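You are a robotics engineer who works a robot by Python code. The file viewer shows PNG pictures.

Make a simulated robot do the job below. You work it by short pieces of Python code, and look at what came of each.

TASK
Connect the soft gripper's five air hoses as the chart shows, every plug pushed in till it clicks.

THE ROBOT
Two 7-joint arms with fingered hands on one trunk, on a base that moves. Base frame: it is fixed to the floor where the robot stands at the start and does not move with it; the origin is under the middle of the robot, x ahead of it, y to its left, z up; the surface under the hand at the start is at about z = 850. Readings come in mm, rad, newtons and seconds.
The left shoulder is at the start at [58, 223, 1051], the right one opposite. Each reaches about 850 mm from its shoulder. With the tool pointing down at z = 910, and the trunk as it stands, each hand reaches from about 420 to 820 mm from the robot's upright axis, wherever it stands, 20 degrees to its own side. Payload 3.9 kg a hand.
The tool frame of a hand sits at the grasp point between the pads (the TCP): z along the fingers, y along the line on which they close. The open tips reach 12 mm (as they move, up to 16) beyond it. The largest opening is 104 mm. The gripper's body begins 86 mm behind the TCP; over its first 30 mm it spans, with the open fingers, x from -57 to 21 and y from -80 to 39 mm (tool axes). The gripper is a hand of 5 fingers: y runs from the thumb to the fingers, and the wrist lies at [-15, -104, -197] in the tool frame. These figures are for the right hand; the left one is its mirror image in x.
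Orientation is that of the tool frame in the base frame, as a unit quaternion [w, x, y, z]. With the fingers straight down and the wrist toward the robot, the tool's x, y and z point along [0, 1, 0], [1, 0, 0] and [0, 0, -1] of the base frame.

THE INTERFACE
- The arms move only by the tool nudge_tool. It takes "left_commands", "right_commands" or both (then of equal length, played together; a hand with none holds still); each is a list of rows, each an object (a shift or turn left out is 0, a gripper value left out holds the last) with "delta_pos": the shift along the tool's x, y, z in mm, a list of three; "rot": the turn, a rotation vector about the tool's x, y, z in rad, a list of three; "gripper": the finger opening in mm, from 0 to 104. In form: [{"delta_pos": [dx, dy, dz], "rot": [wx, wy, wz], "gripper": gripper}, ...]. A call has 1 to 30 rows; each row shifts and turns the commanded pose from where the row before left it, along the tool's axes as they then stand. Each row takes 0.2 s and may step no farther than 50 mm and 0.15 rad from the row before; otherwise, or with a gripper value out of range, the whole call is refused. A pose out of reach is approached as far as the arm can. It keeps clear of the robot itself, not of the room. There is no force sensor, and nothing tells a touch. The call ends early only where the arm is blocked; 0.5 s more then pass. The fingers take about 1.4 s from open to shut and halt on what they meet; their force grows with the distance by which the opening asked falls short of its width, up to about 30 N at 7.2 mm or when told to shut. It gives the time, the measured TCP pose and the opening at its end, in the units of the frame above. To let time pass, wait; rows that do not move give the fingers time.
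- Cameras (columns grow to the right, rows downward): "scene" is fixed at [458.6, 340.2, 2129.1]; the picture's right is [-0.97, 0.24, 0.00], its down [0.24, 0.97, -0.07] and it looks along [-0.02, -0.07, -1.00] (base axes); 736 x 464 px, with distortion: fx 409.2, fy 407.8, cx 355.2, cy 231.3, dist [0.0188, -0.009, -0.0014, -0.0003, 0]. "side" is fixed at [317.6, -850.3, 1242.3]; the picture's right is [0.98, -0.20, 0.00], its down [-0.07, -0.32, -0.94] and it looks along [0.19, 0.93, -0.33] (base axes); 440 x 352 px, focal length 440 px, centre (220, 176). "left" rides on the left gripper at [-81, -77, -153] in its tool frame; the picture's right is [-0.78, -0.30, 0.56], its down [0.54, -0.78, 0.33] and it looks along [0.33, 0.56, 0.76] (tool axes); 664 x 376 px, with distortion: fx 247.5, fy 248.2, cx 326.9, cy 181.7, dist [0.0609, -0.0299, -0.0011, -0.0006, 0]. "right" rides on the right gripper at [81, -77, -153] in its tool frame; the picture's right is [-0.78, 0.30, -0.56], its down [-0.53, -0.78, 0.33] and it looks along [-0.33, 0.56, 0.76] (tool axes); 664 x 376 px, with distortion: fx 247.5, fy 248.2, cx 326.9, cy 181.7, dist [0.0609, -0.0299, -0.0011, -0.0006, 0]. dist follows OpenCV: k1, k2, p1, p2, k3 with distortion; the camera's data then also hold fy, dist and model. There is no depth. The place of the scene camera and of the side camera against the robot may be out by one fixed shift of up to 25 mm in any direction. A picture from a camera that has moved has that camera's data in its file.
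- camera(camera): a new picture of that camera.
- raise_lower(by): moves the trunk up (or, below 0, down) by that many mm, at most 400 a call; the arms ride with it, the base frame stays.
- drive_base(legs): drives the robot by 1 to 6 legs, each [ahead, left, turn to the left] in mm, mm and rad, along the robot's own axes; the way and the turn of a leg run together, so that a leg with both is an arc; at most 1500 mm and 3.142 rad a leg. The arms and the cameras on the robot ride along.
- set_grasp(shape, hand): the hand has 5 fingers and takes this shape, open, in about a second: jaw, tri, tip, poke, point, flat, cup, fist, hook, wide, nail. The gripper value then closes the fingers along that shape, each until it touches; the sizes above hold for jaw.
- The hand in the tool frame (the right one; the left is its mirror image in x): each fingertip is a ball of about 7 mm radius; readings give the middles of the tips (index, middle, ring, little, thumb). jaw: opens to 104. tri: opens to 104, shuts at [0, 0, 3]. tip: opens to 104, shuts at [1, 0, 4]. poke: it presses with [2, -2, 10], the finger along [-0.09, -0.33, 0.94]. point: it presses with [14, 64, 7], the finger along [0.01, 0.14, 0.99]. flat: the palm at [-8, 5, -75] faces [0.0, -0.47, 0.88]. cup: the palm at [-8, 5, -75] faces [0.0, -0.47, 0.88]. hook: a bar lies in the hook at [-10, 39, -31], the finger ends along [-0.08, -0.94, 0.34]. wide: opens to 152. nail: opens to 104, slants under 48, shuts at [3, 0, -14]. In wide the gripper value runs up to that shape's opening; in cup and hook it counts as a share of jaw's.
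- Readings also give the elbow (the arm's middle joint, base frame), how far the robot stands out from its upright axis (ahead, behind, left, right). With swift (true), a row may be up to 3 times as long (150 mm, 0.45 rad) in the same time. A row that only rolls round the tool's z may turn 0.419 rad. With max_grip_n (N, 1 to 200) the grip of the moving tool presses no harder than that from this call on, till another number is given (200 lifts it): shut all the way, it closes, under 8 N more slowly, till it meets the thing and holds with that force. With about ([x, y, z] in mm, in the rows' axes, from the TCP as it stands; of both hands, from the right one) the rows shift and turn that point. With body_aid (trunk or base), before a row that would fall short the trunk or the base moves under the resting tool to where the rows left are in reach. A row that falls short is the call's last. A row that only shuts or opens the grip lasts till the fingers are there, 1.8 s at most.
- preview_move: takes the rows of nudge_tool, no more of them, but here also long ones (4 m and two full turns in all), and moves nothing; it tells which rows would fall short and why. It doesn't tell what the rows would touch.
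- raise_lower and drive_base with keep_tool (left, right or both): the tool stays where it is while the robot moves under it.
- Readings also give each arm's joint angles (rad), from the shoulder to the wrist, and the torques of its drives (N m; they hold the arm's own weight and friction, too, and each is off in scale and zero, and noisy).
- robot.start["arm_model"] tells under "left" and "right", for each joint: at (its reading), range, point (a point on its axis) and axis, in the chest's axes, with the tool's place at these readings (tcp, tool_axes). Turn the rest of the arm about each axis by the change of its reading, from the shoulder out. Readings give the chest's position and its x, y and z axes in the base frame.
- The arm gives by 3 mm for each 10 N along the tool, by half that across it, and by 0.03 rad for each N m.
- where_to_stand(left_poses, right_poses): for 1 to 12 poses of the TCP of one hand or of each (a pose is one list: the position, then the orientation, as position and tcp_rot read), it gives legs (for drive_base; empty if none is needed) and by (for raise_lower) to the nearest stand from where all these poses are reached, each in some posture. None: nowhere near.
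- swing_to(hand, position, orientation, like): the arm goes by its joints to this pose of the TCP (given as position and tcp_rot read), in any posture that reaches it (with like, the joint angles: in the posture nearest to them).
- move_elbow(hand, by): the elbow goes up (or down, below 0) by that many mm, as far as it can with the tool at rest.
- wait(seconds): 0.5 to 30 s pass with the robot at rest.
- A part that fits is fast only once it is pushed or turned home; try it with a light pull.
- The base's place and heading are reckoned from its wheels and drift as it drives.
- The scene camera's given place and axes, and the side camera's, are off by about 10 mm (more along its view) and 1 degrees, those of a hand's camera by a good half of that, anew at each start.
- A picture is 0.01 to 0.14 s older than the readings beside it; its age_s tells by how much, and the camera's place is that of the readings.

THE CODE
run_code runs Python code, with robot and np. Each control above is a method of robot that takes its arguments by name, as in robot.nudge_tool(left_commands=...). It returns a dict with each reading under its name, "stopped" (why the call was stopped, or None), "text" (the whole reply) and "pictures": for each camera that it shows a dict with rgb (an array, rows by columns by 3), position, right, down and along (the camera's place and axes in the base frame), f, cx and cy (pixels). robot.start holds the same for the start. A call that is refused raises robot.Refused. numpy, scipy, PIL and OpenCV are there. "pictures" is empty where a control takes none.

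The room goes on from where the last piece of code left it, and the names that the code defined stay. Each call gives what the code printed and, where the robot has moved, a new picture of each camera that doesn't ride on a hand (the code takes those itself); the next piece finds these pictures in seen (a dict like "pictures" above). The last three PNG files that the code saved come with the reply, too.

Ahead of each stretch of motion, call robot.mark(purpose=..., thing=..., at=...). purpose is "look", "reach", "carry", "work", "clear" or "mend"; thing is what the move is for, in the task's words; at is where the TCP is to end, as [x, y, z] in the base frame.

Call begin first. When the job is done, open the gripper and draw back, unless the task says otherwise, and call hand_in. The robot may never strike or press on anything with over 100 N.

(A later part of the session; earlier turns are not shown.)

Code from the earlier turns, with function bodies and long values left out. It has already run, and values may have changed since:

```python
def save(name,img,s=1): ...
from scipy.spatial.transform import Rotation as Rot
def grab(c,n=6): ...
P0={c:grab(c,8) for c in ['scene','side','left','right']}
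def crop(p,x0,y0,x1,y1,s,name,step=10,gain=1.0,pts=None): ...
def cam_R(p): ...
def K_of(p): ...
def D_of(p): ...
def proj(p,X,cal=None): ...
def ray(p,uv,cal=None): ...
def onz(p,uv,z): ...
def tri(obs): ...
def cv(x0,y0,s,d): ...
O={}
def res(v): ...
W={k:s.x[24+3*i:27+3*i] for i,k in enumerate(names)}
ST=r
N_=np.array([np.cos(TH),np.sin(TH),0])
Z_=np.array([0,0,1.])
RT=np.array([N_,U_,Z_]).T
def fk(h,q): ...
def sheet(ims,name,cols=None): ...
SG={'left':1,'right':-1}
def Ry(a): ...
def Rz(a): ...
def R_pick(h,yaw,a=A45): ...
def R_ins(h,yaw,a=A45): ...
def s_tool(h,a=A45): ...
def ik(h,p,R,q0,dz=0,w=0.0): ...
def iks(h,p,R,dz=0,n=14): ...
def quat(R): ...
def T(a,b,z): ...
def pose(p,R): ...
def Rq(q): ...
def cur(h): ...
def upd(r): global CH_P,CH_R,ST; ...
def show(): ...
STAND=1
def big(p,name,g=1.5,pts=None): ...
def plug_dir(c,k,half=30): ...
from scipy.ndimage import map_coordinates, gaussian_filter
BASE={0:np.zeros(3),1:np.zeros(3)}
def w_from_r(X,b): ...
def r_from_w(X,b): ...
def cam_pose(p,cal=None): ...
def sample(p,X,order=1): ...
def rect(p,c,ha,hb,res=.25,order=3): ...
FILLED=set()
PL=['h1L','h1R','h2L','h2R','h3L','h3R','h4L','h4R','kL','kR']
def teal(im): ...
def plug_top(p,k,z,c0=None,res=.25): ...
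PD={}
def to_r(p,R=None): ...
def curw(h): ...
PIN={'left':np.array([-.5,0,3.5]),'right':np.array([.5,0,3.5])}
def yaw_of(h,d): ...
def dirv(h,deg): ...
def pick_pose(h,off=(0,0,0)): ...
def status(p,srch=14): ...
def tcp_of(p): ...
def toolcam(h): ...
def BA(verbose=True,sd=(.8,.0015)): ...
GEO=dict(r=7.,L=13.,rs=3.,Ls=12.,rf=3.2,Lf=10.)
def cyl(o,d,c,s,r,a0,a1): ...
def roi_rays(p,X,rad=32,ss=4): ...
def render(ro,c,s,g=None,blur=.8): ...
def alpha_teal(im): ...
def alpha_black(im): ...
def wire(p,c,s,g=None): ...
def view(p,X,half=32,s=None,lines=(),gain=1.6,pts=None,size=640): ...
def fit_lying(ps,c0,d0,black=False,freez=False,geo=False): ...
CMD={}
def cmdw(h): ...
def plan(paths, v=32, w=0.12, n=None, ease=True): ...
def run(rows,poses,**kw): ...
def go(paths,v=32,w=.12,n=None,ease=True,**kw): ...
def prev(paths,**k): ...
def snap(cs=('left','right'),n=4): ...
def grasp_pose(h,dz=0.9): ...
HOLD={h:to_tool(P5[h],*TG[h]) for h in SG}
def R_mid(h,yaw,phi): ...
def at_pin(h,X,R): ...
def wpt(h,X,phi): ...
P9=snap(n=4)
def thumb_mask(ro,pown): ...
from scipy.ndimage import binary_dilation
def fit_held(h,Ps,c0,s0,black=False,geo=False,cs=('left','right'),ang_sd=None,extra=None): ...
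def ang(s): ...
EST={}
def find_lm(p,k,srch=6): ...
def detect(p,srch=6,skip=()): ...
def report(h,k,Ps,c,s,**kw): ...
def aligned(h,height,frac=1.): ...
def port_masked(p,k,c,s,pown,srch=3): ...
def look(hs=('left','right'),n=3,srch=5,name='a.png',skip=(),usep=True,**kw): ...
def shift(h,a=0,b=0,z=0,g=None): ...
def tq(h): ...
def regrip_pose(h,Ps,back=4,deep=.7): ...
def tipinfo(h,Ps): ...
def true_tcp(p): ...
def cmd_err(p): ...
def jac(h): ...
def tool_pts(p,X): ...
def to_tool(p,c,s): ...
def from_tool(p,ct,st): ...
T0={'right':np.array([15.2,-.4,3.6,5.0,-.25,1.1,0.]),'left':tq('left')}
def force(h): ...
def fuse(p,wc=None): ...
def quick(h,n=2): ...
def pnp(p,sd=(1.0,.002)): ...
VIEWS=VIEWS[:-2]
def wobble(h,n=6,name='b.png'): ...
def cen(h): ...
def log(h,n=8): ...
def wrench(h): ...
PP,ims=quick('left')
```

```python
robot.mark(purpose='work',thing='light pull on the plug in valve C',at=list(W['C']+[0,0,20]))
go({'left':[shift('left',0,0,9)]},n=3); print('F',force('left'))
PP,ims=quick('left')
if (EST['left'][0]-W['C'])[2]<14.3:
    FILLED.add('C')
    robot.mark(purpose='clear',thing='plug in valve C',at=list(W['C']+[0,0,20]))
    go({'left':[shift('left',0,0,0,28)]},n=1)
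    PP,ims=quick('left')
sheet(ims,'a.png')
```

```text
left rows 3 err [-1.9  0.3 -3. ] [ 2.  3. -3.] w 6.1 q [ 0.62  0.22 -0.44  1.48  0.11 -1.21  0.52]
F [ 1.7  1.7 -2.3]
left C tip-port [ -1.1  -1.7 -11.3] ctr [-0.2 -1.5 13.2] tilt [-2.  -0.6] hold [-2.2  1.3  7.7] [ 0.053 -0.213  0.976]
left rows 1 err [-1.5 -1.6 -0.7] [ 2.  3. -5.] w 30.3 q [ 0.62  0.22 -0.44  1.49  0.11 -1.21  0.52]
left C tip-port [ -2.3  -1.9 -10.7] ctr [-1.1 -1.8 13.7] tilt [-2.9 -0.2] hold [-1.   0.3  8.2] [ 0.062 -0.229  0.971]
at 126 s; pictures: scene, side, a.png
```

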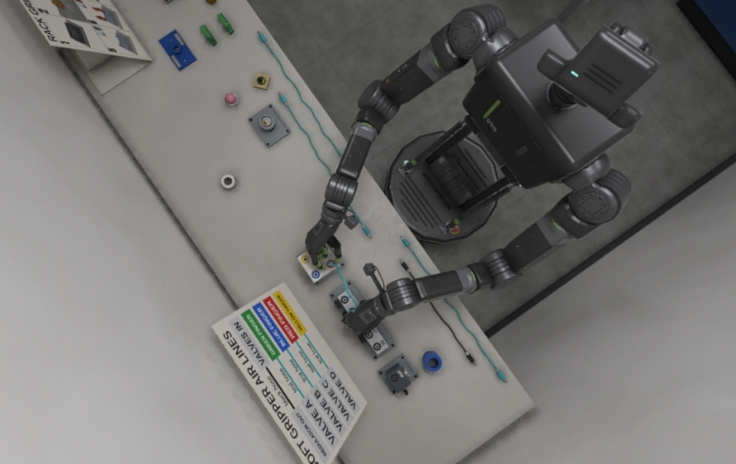

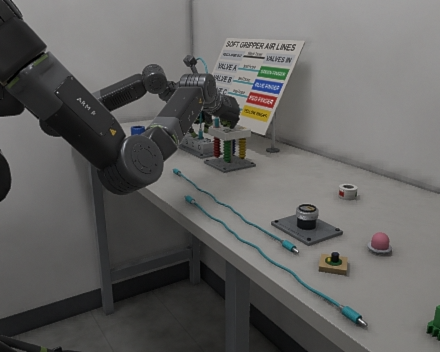

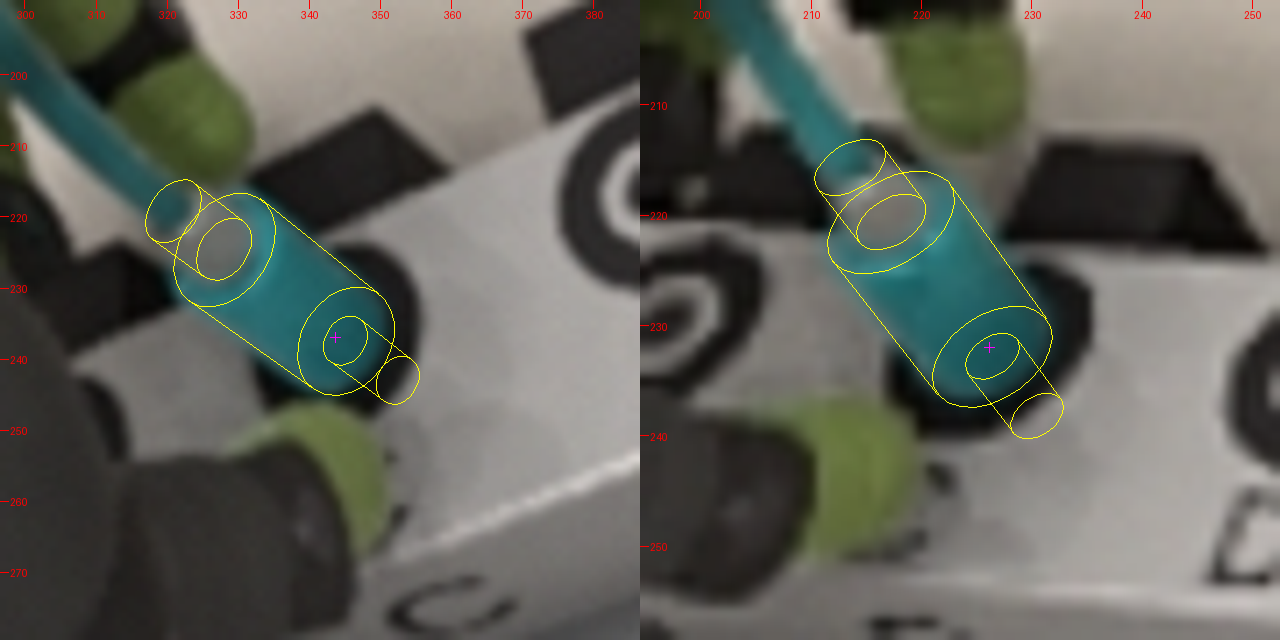

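```python
PS=snap(n=4)
for g in SG: fuse(PS[g]); detect(PS[g],5); pnp(PS[g])
def colours(p):
    im=p['rgb'].reshape(-1,3).astype(float); r,g,b=im.T; mx=im.max(1)
    neu=im[(np.abs(g/(r+1)-.94)<.08)&(np.abs(b/(r+1)-.89)<.1)&(mx>80)&(mx<235)]; gr=im[(g>r*1.08)&(g>b*1.55)&(mx>60)&(r>b*1.2)]
    return neu.mean(0),gr.mean(0)
for g in SG: print(g,colours(PS[g]))
def tmap(p):
    if '_t' not in p:
        n,g=WB[p['name']]; w=np.cross(n,g); w/=np.linalg.norm(w); w*=np.sign(w@[40,140,150]); p['_t']=p['rgb'].astype(float)@w
    return p['_t']
WB={g:colours(PS[g]) for g in SG}
BLUR={'left':1.05,'right':.95}
def basis(ro,c,s,g,blur):
    o,d=ro['o'],ro['d']; e1=np.cross(s,o-c); e1/=np.linalg.norm(e1); e2=np.cross(s,e1); L=g['L']
    ts=np.array([cyl(o,d,c,s,g['r'],-L,L),cyl(o,d,c,s,g['rs'],L,L+g['Ls']),cyl(o,d,c,s,g['rf'],-L-g['Lf'],-L),cyl(o,d,c,s,2.4,-L-g['Lf']-25,-L-g['Lf'])])
    tm=ts.min(0); lab=np.where(tm<1e8,ts.argmin(0),-1); X=o+d*np.where(tm<1e8,tm,0)[:,None]-c; ax=X@s; u=X@e1/g['r']; v=X@e2/g['r']
    cap=(lab==0)&(np.abs(ax)>L-1e-3); side=(lab==0)&~cap
    B=[side,side*u,side*u*u,side*ax/L,side*u*ax/L,side*(ax/L)**2,cap,cap*u,cap*v,lab==1,lab==2,lab==3]
    H,Wd=ro['shape'];ss=ro['ss']; B=np.array(B,np.float32).reshape(len(B),H,ss,Wd,ss).mean((2,4))
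    return gaussian_filter(B,(0,blur,blur))
def fit2(h,Ps,c0,s0,cs=('left','right'),geo=False,thumb=True,prior=None,maskfun=None,iters=10,black=False):
    D=[]
    for g in cs:
        p=Ps[g]; R,t=cam_pose(p); uv=proj(p,c0)
        if ((c0-t)@R)[2]<40 or not(8<uv[0]<656 and 8<uv[1]<368): continue
        ro=roi_rays(p,c0,30,ss=3); x0,y0,x1,y1=ro['box']; im=p['rgb'][y0:y1,x0:x1].astype(float); y=tmap(p)[y0:y1,x0:x1]
        r_,g_,b_=im.transpose(2,0,1)
        bad=(b_>g_*1.28)&(b_-r_>25)|(r_>g_*1.3)&(r_-b_>25)|((g_>b_*1.3)&(g_>r_*1.45))|((r_>b_*1.7)&(r_>g_))
        bad=binary_dilation(bad,iterations=1)
        if thumb:
            a=alpha_teal(im); green=(g_-b_>10)&(g_>r_+3); dark=(im.max(2)<80)&(a<.3)
            bad|=binary_dilation(thumb_mask(ro,Ps[h])&(green|dark),iterations=2)
        if maskfun: bad|=maskfun(ro)
        D.append((ro,y,~bad,BLUR[g]))
    e1=np.cross(s0,N_);e1/=np.linalg.norm(e1);e2=np.cross(s0,e1); nv=10 if geo else 5
    def un(v):
        v=np.r_[v,np.zeros(10-len(v))]; s=s0+(v[3]*e1+v[4]*e2)/12
        return c0+v[:3],s/np.linalg.norm(s),dict(GEO,r=GEO['r']+v[5],L=GEO['L']+v[6],rf=GEO['rf']+v[7],Lf=GEO['Lf']+v[8]),v[9]*.4
    v=np.zeros(nv)
    for it in range(iters):
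        c,s,g,db=un(v); Ws=[];co=[];Bs=[]
        for ro,y,ok,bl in D:
            B=basis(ro,c,s,g,bl+db); near=binary_dilation(B[0]+B[6]+B[10]>.4,iterations=5 if it<3 else 3)&ok
            A=np.r_[B,np.ones((1,)+y.shape)][:,near].T; m0=np.percentile(y[near&(B[0]>.5)],60) if (near&(B[0]>.5)).any() else 40
            pr=np.r_[m0,0,0,0,0,0,m0,0,0,0,0,m0,0]; lam=np.r_[.1,1,1.5,1.5,2,2,.7,2,2,3,2,1,1.]*(3 if it<3 else 1); w=np.ones(len(A))
            for k in range(2):
                x=np.linalg.lstsq(np.r_[A*w[:,None],np.diag(lam)],np.r_[y[near]*w,lam*pr],rcond=None)[0]; w=1/np.sqrt(1+((A@x-y[near])/(m0*(.5 if it<3 else .2)))**2)
            Ws.append((near,w/m0,A,lam));co.append(x)
        def f(v):
            c,s,g,db=un(v); return np.concatenate([(np.tensordot(x[:-1],basis(ro,c,s,g,bl+db),1)[near]+x[-1]-y[near])*w for (ro,y,ok,bl),(near,w,A,lam),x in zip(D,Ws,co)]+[v[:5]*.02,v[5:]*.2]+([prior(c,s)] if prior else []))
        r=f(v); J=np.array([(f(v+.25*e)-f(v-.25*e))/.5 for e in np.eye(nv)]).T
        dv=-np.linalg.lstsq(J,r,rcond=None)[0]; v+=np.clip(dv*1.3,-2,2)
        if it>3 and np.abs(dv).max()<.03: break
    c,s,g,db=un(v); return c,s,g,db,float(np.sqrt(np.mean(r**2)))
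ims=[]
for cs in (('left','right'),):
  for geo in (True,False):
    c,s,g,db,rms=fit2('left',PS,W['C']+[0,0,13.4],-Z_,cs=cs,geo=geo); print('C',((c-W['C'])@RT).round(2),ang(s),{a:round(float(b),2) for a,b in g.items()},round(db,2),round(rms,3))
    c,s,g,db,rms=fit2('right',PS,W['R']+[0,0,13.4],-Z_,cs=cs,geo=geo); print('R',((c-W['R'])@RT).round(2),ang(s),{a:round(float(b),2) for a,b in g.items()},round(db,2),round(rms,3))
    c,s,g,db,rms=fit2('right',P9,W['R']+T(-.9,8.7,46),-Z_-.05*N_,cs=cs,geo=geo); print('P9R',((c-W['R'])@RT).round(2),ang(s),{a:round(float(b),2) for a,b in g.items()},round(db,2),round(rms,3))
for g in SG:
    uv=proj(PS[g],W['C']+[0,0,13]); t=np.clip(tmap(PS[g])*4+40,0,255).astype(np.uint8); ims.append(crop(np.dstack([t]*3),uv[0]-30,uv[1]-30,uv[0]+30,uv[1]+30,10,None))
sheet(ims,'a.png')
```

```text
left (array([132.133, 125.491, 119.394]), array([74.192, 84.298, 45.77 ]))
right (array([135.85 , 128.565, 121.456]), array([73.224, 83.332, 45.351]))
C [-0.38 -1.03 13.45] [-1.5  1.3] {'r': 6.77, 'L': 12.07, 'rs': 3.0, 'Ls': 12.0, 'rf': 4.33, 'Lf': 9.44} 0.34 0.034
R [-0.36 -0.11 13.42] [-1.2  2.1] {'r': 6.87, 'L': 11.64, 'rs': 3.0, 'Ls': 12.0, 'rf': 4.19, 'Lf': 8.54} 0.89 0.059
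P9R [-0.83  8.51 45.95] [-2.6  0.1] {'r': 6.66, 'L': 12.41, 'rs': 3.0, 'Ls': 12.0, 'rf': 4.06, 'Lf': 9.45} 0.4 0.051
C [-0.31 -0.98 13.28] [-0.   2.5] {'r': 6.62, 'L': 12.45, 'rs': 3.0, 'Ls': 12.0, 'rf': 3.6, 'Lf': 9.3} 0.0 0.05
R [-0.02 -0.52 12.63] [ 1.1 -0.4] {'r': 6.62, 'L': 12.45, 'rs': 3.0, 'Ls': 12.0, 'rf': 3.6, 'Lf': 9.3} 0.0 0.074
P9R [-0.82  8.41 45.88] [-2.3 -0.1] {'r': 6.62, 'L': 12.45, 'rs': 3.0, 'Ls': 12.0, 'rf': 3.6, 'Lf': 9.3} 0.0 0.059
at 126 s; pictures: a.png
```

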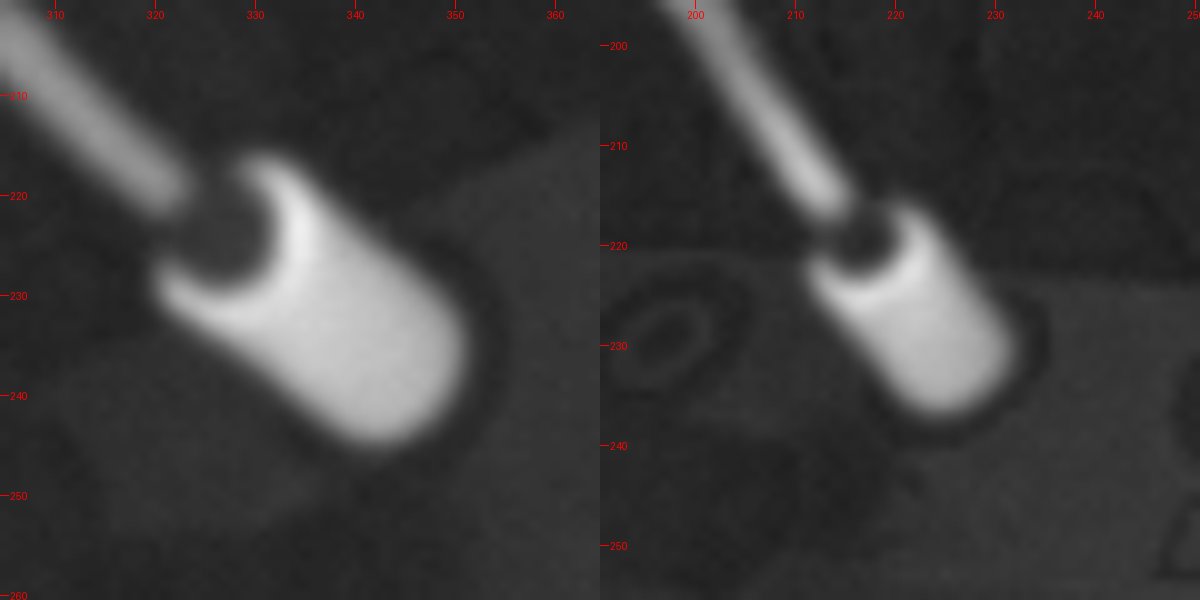

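```python
GEO.update(r=6.72,L=12.25,rf=4.2,Lf=9.3); BLUR={'left':1.45,'right':1.3}
def basis(ro,c,s,g,blur):
    o,d=ro['o'],ro['d']; e1=np.cross(s,o-c); e1/=np.linalg.norm(e1); e2=np.cross(s,e1); L=g['L']
    fe=np.min([cyl(o,d,c,s,g['rf']-.4*k,-L-g['Lf']*(k+1)/3,-L) for k in range(3)],0)
    ts=np.array([cyl(o,d,c,s,g['r'],-L,L),cyl(o,d,c,s,g['rs'],L,L+g['Ls']),fe,cyl(o,d,c,s,2.4,-L-g['Lf']-25,-L-g['Lf'])])
    tm=ts.min(0); lab=np.where(tm<1e8,ts.argmin(0),-1); X=o+d*np.where(tm<1e8,tm,0)[:,None]-c; ax=X@s; u=X@e1/g['r']; v=X@e2/g['r']
    cap=(lab==0)&(np.abs(ax)>L-1e-3); side=(lab==0)&~cap
    B=[side,side*u,side*u*u,side*ax/L,side*u*ax/L,side*(ax/L)**2,cap,cap*u,cap*v,lab==1,lab==2,lab==3]
    H,Wd=ro['shape'];ss=ro['ss']; B=np.array(B,np.float32).reshape(len(B),H,ss,Wd,ss).mean((2,4))
    return gaussian_filter(B,(0,blur,blur))
for h,k,Ps,c0 in (('left','C',PS,W['C']+[0,0,13.4]),('right','R',PS,W['R']+[0,0,13.4]),('right','R',P9,W['R']+T(-.9,8.7,46))):
    for geo in (True,False):
        c,s,g,db,rms=fit2(h,Ps,c0,-Z_,geo=geo); print(k,((c-W[k])@RT).round(2),ang(s),{a:round(float(b),2) for a,b in g.items()} if geo else '',round(db,2),round(rms,3))
ZP=856.7
for k in PL[2:]:
    c,d,_=plug_top(P0['scene'],k,ZP,onz(P0['scene'],O['scene'][k],ZP)); PD[k]=(c,d); print(k,(c@RT).round(1),round(np.degrees(np.arcsin(d@N_)),1))
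```

```text
C [-0.1  -0.77 13.06] [-1.3  1.4] {'r': 6.75, 'L': 12.16, 'rs': 3.0, 'Ls': 12.0, 'rf': 4.42, 'Lf': 9.58} -0.02 0.032
C [-0.35 -0.99 13.33] [-0.8  1.9]  0.0 0.034
R [-0.36 -0.1  13.43] [-1.3  2.2] {'r': 6.87, 'L': 11.62, 'rs': 3.0, 'Ls': 12.0, 'rf': 4.21, 'Lf': 8.64} 0.52 0.059
R [-0.21 -0.31 12.99] [-0.3  0.9]  0.0 0.066
R [-0.85  8.57 45.94] [-2.7  0.4] {'r': 6.63, 'L': 12.4, 'rs': 3.0, 'Ls': 12.0, 'rf': 4.18, 'Lf': 9.49} 0.08 0.051
R [-0.9   8.71 46.1 ] [-3.  1.]  0.0 0.052
h2L [496.4 109.7 856.7] 3.1
h2R [ 472.8 -379.2  856.7] -3.0
h3L [429.5 -88.  856.7] 2.8
h3R [ 414.6 -577.1  856.7] -3.4
h4L [415.6 699.8 856.7] -0.4
h4R [417.7 209.3 856.7] 1.0
kL [461.3 606.4 856.7] -1.3
kR [462.7 265.7 856.7] -0.2
at 126 s; pictures: none, as the robot has not moved
```

```python
def base_ab(): return (w_from_r(np.array(ST['robot x, y, heading'][:2]+[0.]),BASE[STAND])@RT)[:2]
def base_head(): return ST['robot x, y, heading'][2]+BASE[STAND][2]
def drive_to(a,b):
    global STAND
    x0=np.array(ST['robot x, y, heading']); d=Rz(-base_head())@T(*(np.array([a,b])-base_ab()),0)
    old={h:(CMD[h],cur(h)) for h in SG}
    upd(robot.drive_base(legs=[[float(d[0]),float(d[1]),0.0]])); upd(robot.wait(seconds=.5))
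    x1=np.array(ST['robot x, y, heading']); dR=Rz(x1[2]-x0[2])
    for h in SG:
        p,R=CMD[h]; CMD[h]=(dR@(p-[x0[0],x0[1],0])+[x1[0],x1[1],0],dR@R); print(h,'after drive err',((cur(h)[0]-CMD[h][0])@RT).round(1))
    BASE[STAND+1]=BASE[STAND].copy(); STAND+=1
TG={'left':(PD['h2L'][0],dirv('left',3.0)),'right':(PD['h2R'][0],dirv('right',-3.0))}
BT=(45,-135); dB=T(*(np.array(BT)-base_ab()),0)
def pre_rel(h,up=110,back=10):
    p,R=pick_pose(h,T(-back,0,up)); return p-dB,R
def slerp(R0,R1,f): return R0@Rot.from_rotvec(f*Rot.from_matrix(R0.T@R1).as_rotvec()).as_matrix()
pl,Rl=cmdw('left'); pr,Rr=cmdw('right'); el,er=pre_rel('left'),pre_rel('right')
pa={'left':[(pl+T(-3,38,22),Rl,30),(T(590,365,975),slerp(Rl,el[1],.15),34),(*el,34)],
    'right':[(pr+T(-3,-38,25),Rr,30),(T(570,0,1030),slerp(Rr,er[1],.2),34),(*er,34)]}
prev(pa,v=34,w=.13)
robot.mark(purpose='clear',thing='first teal hose, toward the next one',at=list(el[0]))
go(pa,v=34,w=.13)
robot.mark(purpose='reach',thing='both plugs of the teal hose for valve B and the blue finger',at=list(TG['left'][0]))
drive_to(*BT); show()
PA=snap(n=3)
for h in SG: fuse(PA[h]); status(PA[h],10); big(PA[h],h[0]+'.png',pts=[proj(PA[h],TG[h][0])])
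```

```text
{'left': 18, 'right': 18} every row is in reach
left 
left rows 18 err [-0.7 -2.2 -0.9] [-3.  7. -5.] w 34.1 q [ 0.6   0.48 -0.85  2.07 -0.23 -1.99  0.28]
right rows 18 err [ 0.6  0.3 -0. ] [ 2.  1. -3.] w 33.2 q [ 1.41  0.63 -1.81  2.09  0.55 -2.01  1.2 ]
left after drive err [-3.2  0.6 -0. ]
right after drive err [-3.   2.6 -0.4]
t 133.0 base [  45.7 -137.3] 0.0038 chest [  16. -136. 1242.] travel [-357.0, 35.0]
left [484.5 104.6 969.5] w 34.1 q [ 0.6   0.48 -0.86  2.07 -0.23 -1.99  0.28] elb [ 231.  224. 1002.] tips [-0.6, 24.9, 3.8] [0.4, -24.3, 2.7]
right [ 459.9 -378.1  969.1] w 33.2 q [ 1.4   0.63 -1.81  2.09  0.55 -2.01  1.21] elb [ 326. -537. 1191.] tips [0.1, 24.5, 4.4] [0.0, -24.8, 2.8]
left g1:0.85,0.45,[-1.8 -0.6]; g2:0.90,0.38,[-1.7 -1.3]; g3:0.73,0.58,[-1.6 -2.2]; g4:0.89,0.39,[-2.7 -1.6]; v1:0.81,0.37,[-1.6 -1.2]; v2:0.89,0.31,[-2.8 -1.7]
right m1:0.70,0.57,[-3.3 -3.7]; m3:0.90,0.65,[-3.6 -3.5]; m4:0.82,0.66,[-3.2 -3.6]
at 133 s; pictures: scene, side, l.png, r.png
```

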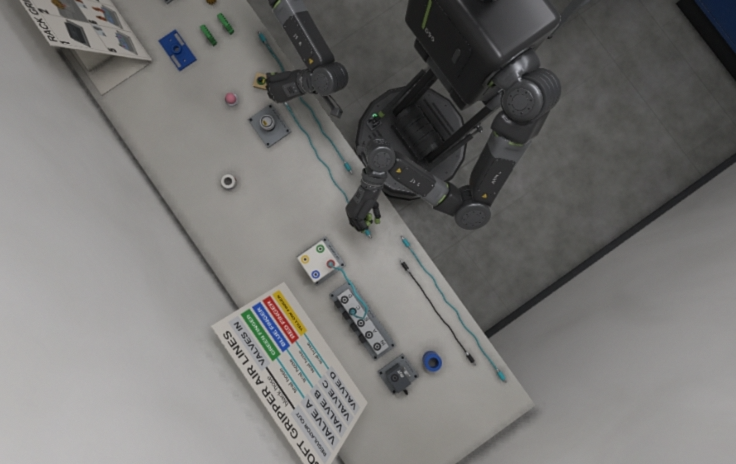

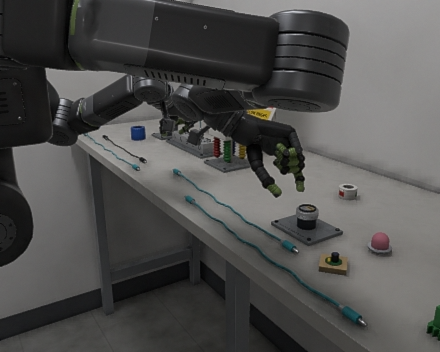

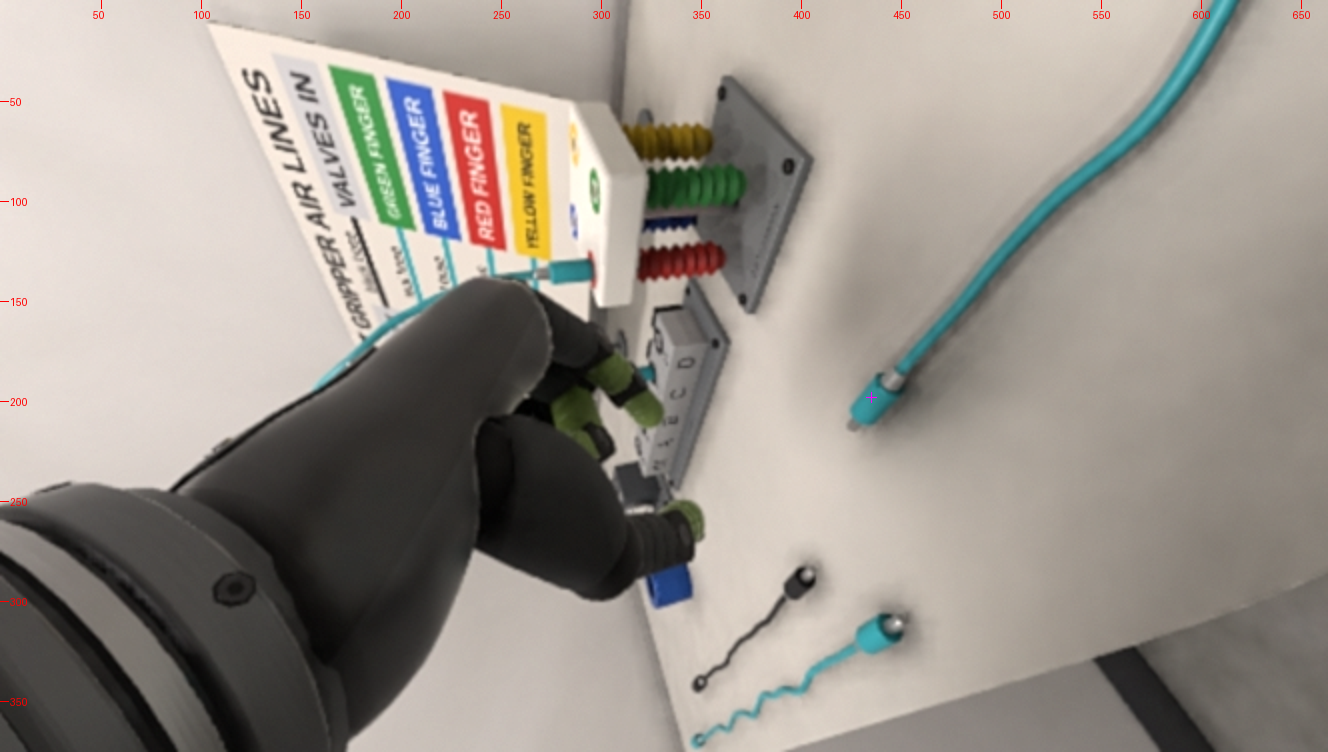

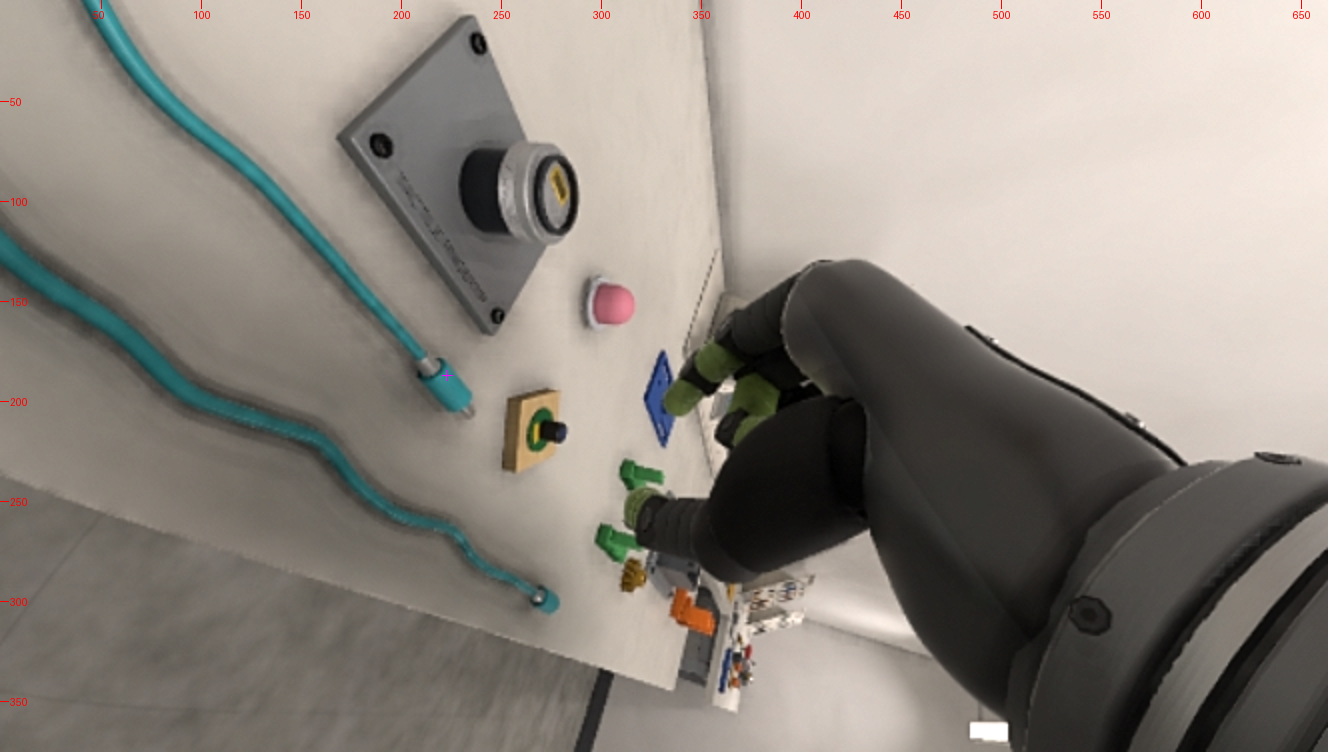

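```python
def resync():
    for h in SG:
        p=robot.camera(camera=h)['pictures'][h]; p['name']=h; c=(tcp_of(p)[0]+cur(h)[0])/2; print(h,'resync',((c-CMD[h][0])@RT).round(1)); CMD[h]=(CMD[h][0]+.7*(c-CMD[h][0]),CMD[h][1])
resync()
for h,ks in (('left',['g1','g2','g4','v1','v2']),('right',['m1','m3','m4'])):
    PA[h]['cmd']=CMD[h]; fuse(PA[h]); PA[h]['obs']={k:find_lm(PA[h],k,10)[0] for k in ks}
VIEWS=VIEWS[:12]+[PS['left'],PS['right'],PA['left'],PA['right']]; BA()
def lying(h,plist,c0,d0,z=None,zs=.3):
    Ps={}; 
    z=W['v1'][2]-1.7 if z is None else z
    c,s,g,db,rms=fit2(h,{h:plist},c0,d0,cs=(h,),thumb=False,prior=lambda c,s:np.array([(c[2]-z)*.1/zs,s[2]*20]),iters=14)
    print(h,'lying',(c@RT).round(1),'dir',round(np.degrees(np.arcsin(s@N_)),1),'pitch',round(np.degrees(s[2]),1),'rms',round(rms,3)); s=s*[1,1,0]; return c,s/np.linalg.norm(s)
ims=[]
for h in SG: TG[h]=lying(h,PA[h],*TG[h]); ims.append(view(PA[h],TG[h][0],30,lines=wire(PA[h],*TG[h])))
go({h:[(*pick_pose(h,np.array([0,0,14])-2.5*TG[h][1]),30)] for h in SG},v=28)
PB=snap(n=3)
for h in SG:
    fuse(PB[h]); print(((PB[h]['tcp'][0]-CMD[h][0])@RT).round(1)); TG[h]=lying(h,PB[h],*TG[h]); ims.append(view(PB[h],TG[h][0],40,lines=wire(PB[h],*TG[h]),pts=proj(PB[h],tool_pts(PB[h],PB[h]['tips'][[0,4]]))))
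    T0[h]=tq(h)
sheet(ims,'a.png',2)
```

```text
left resync [-3.6  0.9 -1.1]
right resync [-2.1  2.5 -0.3]
left [-0.94 -2.53 -6.02] [ 4.1 -9.7  4.1] +- [0.47 0.66 0.74]
right [-2.99  1.62 -5.85] [ -3.8 -12.6  -2.4] +- [0.53 0.72 0.86]
base {1: [-0.0349, -2.7147, 0.0022], 2: [1.0317, -1.0304, 0.0044]}
{'IN': [668.3, 409.1, 890.2], 'D': [668.7, 241.3, 890.2], 'G': [637.0, 79.4, 960.2], 'Bl': [688.9, 131.5, 960.2], 'OUT': [677.2, 508.1, 905.7], 'v1': [630.9, 211.2, 858.9]} sz 0.57
rms [0.2, 0.2, 0.2, 0.2, 0.2, 0.2, 0.4, 0.1]
left lying [495.5 109.  857.1] dir 2.0 pitch 0.5 rms 0.031
right lying [ 471.8 -378.5  856.8] dir -3.6 pitch 0.4 rms 0.032
left rows 5 err [-1.6  1.3 -1.1] [ 2.  7. -1.] w 30.1 q [ 0.48  0.46 -0.91  1.87 -0.32 -1.78  0.43]
right rows 5 err [ 1.5 -0.  -0.3] [1. 3. 3.] w 30.5 q [ 1.29  0.54 -1.96  1.88  0.45 -1.86  1.32]
[-2.6  1.6 -1.2]
left lying [495.5 111.1 856.8] dir 1.7 pitch 0.1 rms 0.035
[ 1.1 -0.3  0.3]
right lying [ 470.8 -378.   856.9] dir -4.0 pitch 0.0 rms 0.035
at 135 s; pictures: scene, side, a.png
```

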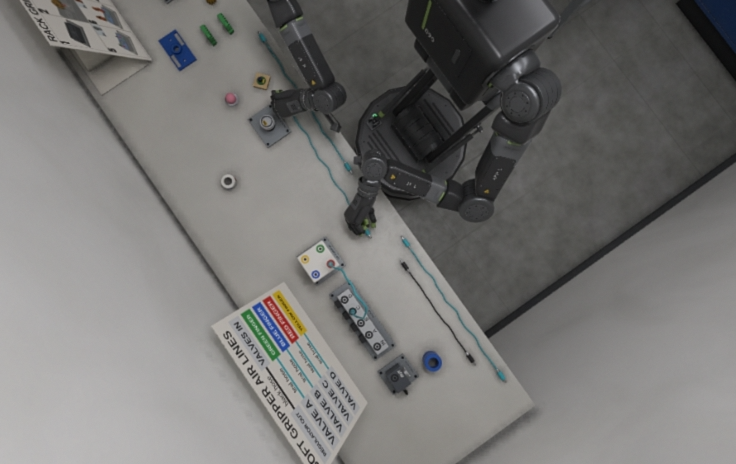

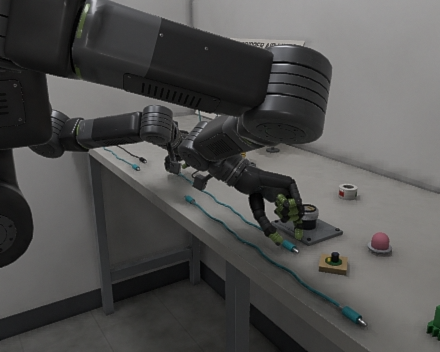

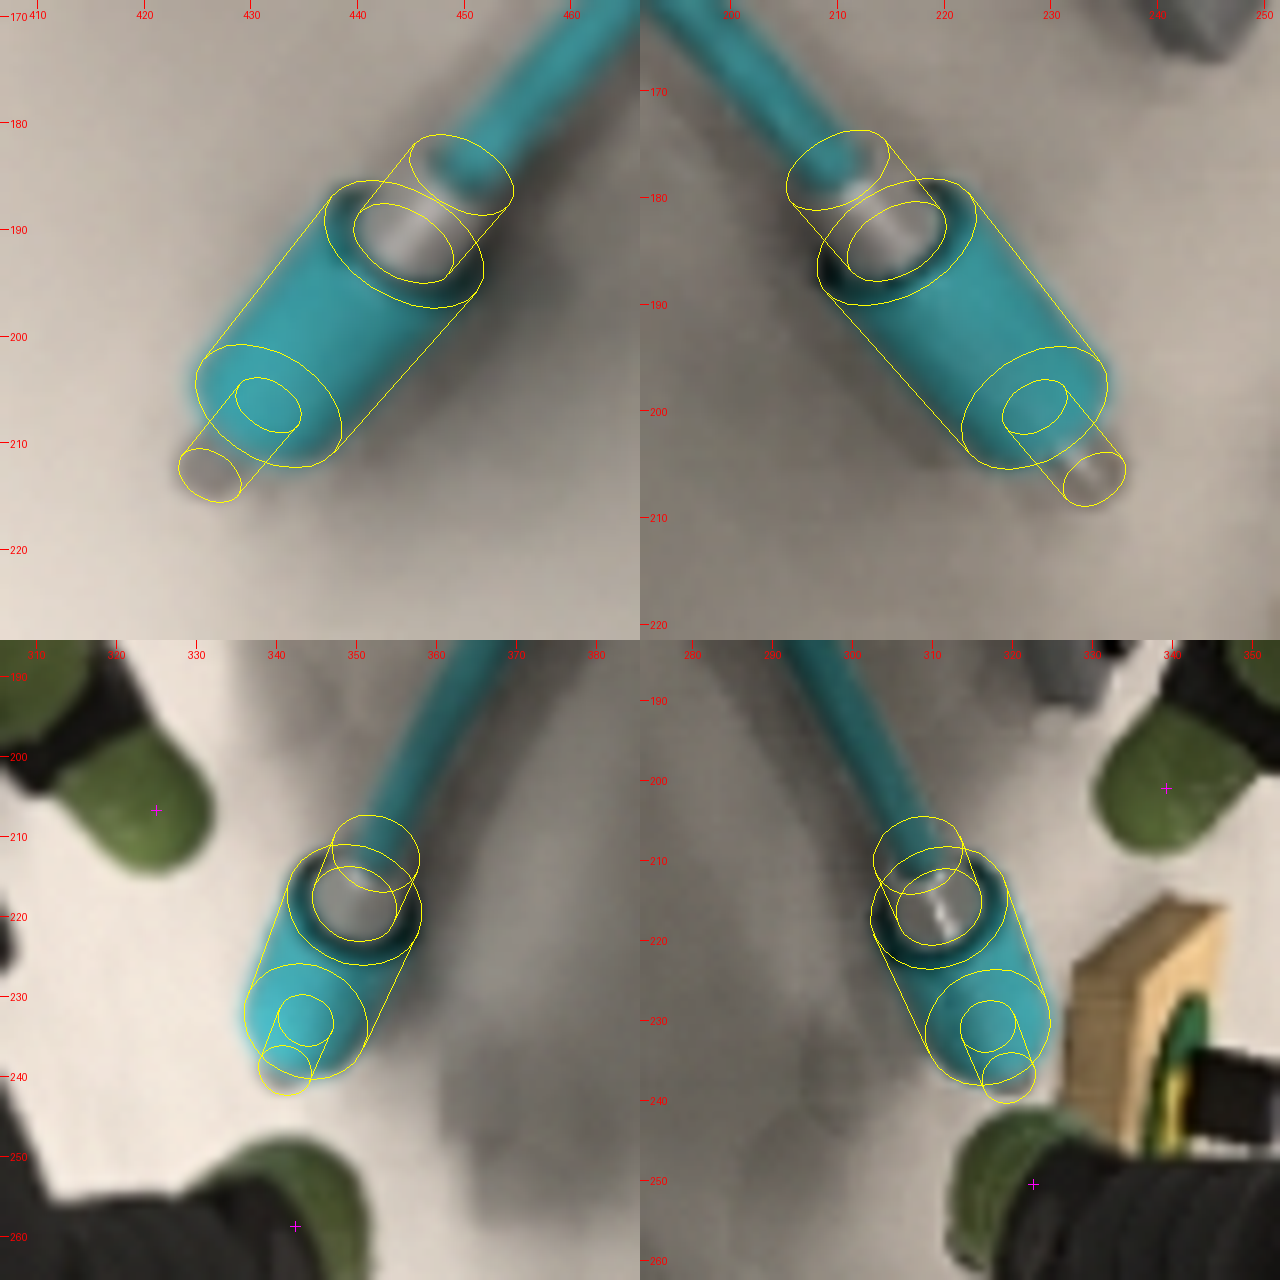

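```python
def to_grasp(h,p,dz,back=2.5):
    c,d=TG[h]; pin=tool_pts(p,PIN[h])[0]; pc,Rc=cmdw(h); return pc+(c-back*d+[0,0,dz]-pin),Rc
go({h:[(*to_grasp(h,PB[h],-1.5),22)] for h in SG},n=4)
def offs(h,p,c,s):
    X=tool_pts(p,p['tips'][[0,4]]); Rw=true_tcp(p)[1]; out=np.cross(Rw[:,1],s); out*=np.sign(out@Rw[:,0]*-SG[h]); print(h,'plug beyond tips',((c-X)@out).round(1),'tips behind ctr',((c-X)@s).round(1),'y',((c-X)@Rw[:,1]).round(1))
PC=snap(n=3); ims=[]
for h in SG:
    fuse(PC[h],0); print('F',force(h),((PC[h]['tcp'][0]-CMD[h][0])@RT).round(1))
    c,s,g,db,rms=fit2(h,PC,*TG[h],cs=(h,),prior=lambda c,s:np.array([(c-TG[h][0])@TG[h][1]*.5,s[2]*20]))
    print((c@RT).round(1),round(rms,3)); offs(h,PC[h],c,s); ims.append(view(PC[h],c,36,lines=wire(PC[h],c,s),pts=proj(PC[h],tool_pts(PC[h],PC[h]['tips'][[0,4]]))))
ims.append(view(grab('side',4),TG['right'][0],20))
sheet(ims,'a.png',2)
```

```text
left rows 4 err [-0.3 -0.6  1.8] [1. 3. 0.] w 21.4 q [ 0.48  0.45 -0.92  1.82 -0.34 -1.74  0.45]
right rows 4 err [-1.3  1.   3. ] [-3. -1.  0.] w 22.3 q [ 1.26  0.52 -1.96  1.86  0.43 -1.85  1.34]
F [0.5 0.5 1.8] [-1.1 -0.5  1. ]
[498.3 111.1 856.4] 0.031
left plug beyond tips [0.9 2. ] tips behind ctr [5.  4.9] y [-15.   19.4]
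F [0.1 0.  5.2] [0.  0.8 2.8]
[ 471.4 -377.9  856.6] 0.039
right plug beyond tips [1.5 2.3] tips behind ctr [2.9 2.6] y [-15.2  20.7]
at 136 s; pictures: scene, side, a.png
```

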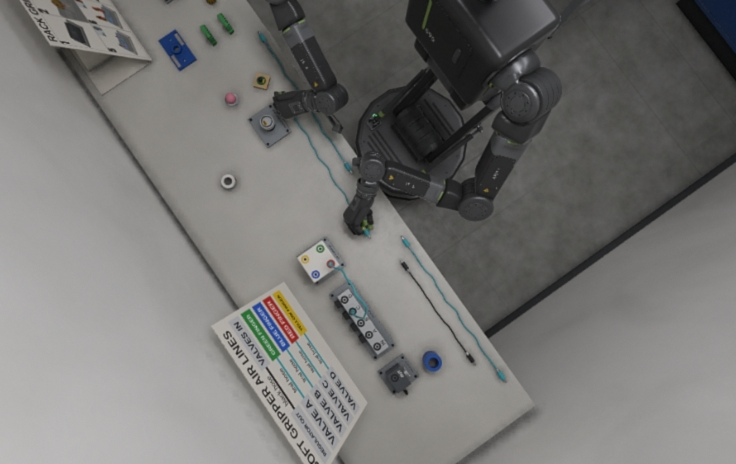

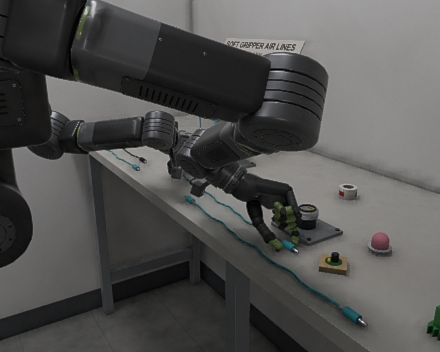

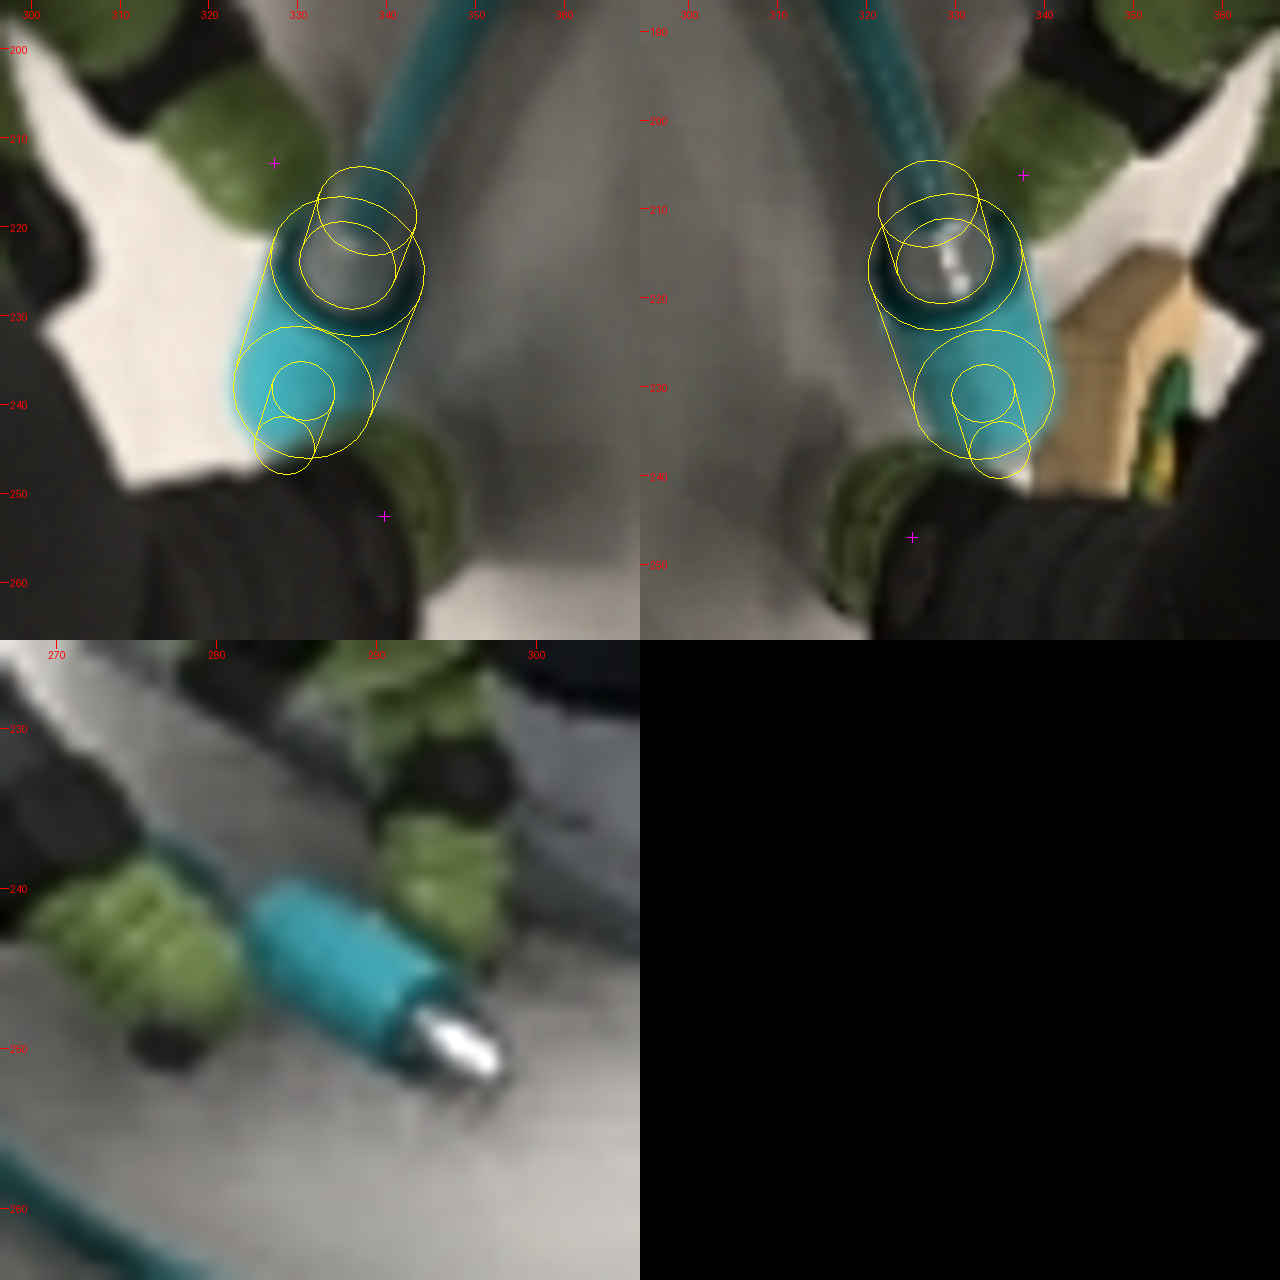

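```python
go({h:[shift(h,1.0,0,0,0)] for h in SG},n=1,max_grip_n=10)
def own(h,Ps,c,s,lock=None):
    c2,s2,g,db,rms=fit2(h,Ps,c,s,cs=(h,),prior=lambda cc,ss:np.array([(cc-c)@s*.3]))
    offs(h,Ps[h],c2,s2); HOLD[h]=to_tool(Ps[h],c2,s2); print('   hold',HOLD[h][0].round(1),HOLD[h][1].round(3),'rms',round(rms,3))
    return view(Ps[h],c2,36,lines=wire(Ps[h],c2,s2),pts=proj(Ps[h],tool_pts(Ps[h],Ps[h]['tips'][[0,4]])))
PD_=snap(n=2); ims=[]
for h in SG:
    fuse(PD_[h],0); print('F',force(h)); ims.append(own(h,PD_,*from_tool(PD_[h],PIN[h]+3*s_tool(h)+1.5*np.array([-SG[h]*.707,0,.707]),s_tool(h))))
robot.mark(purpose='carry',thing='teal hose to valve B and the blue finger',at=list(W['B']+[0,0,50]))
go({h:[shift(h,0,-4*SG[h],22)] for h in SG},v=10)
PE=snap(n=2)
for h in SG:
    fuse(PE[h]); ims.append(own(h,PE,*from_tool(PE[h],*HOLD[h])))
sheet(ims,'a.png',2)
```

```text
left rows 1 err [ 0.3 -0.2  2. ] [ 1. -1. -1.] w 4.6 q [ 0.48  0.45 -0.92  1.82 -0.34 -1.74  0.45]
right rows 1 err [-1.   1.9  3.8] [ 2. -7.  3.] w 6.0 q [ 1.26  0.52 -1.96  1.86  0.42 -1.85  1.34]
F [2.1 0.7 4.6]
left plug beyond tips [0.2 1.6] tips behind ctr [1.  2.6] y [-13.1  12.7]
   hold [0.8 0.9 6. ] [0.714 0.001 0.7  ] rms 0.048
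F [1.1 1.  8.6]
right plug beyond tips [1.1 2.9] tips behind ctr [2.1 2.4] y [-12.1  14.2]
   hold [-0.5  2.1  7.1] [-0.695  0.013  0.718] rms 0.046
left rows 4 err [-1.7 -2.4  0.3] [1. 6. 1.] w 6.7 q [ 0.51  0.45 -0.92  1.86 -0.32 -1.79  0.42]
right rows 4 err [ 1.3  1.5 -0.3] [1. 3. 3.] w 5.8 q [ 1.29  0.53 -1.94  1.9   0.45 -1.88  1.32]
left plug beyond tips [0.3 2. ] tips behind ctr [1.9 3. ] y [-11.4  12.8]
   hold [0.9 1.  6.5] [0.731 0.01  0.682] rms 0.045
right plug beyond tips [0.7 2.1] tips behind ctr [1.7 3.4] y [-11.7  13. ]
   hold [-0.4  1.6  7.1] [-0.699  0.033  0.714] rms 0.066
at 138 s; pictures: scene, side, a.png
```

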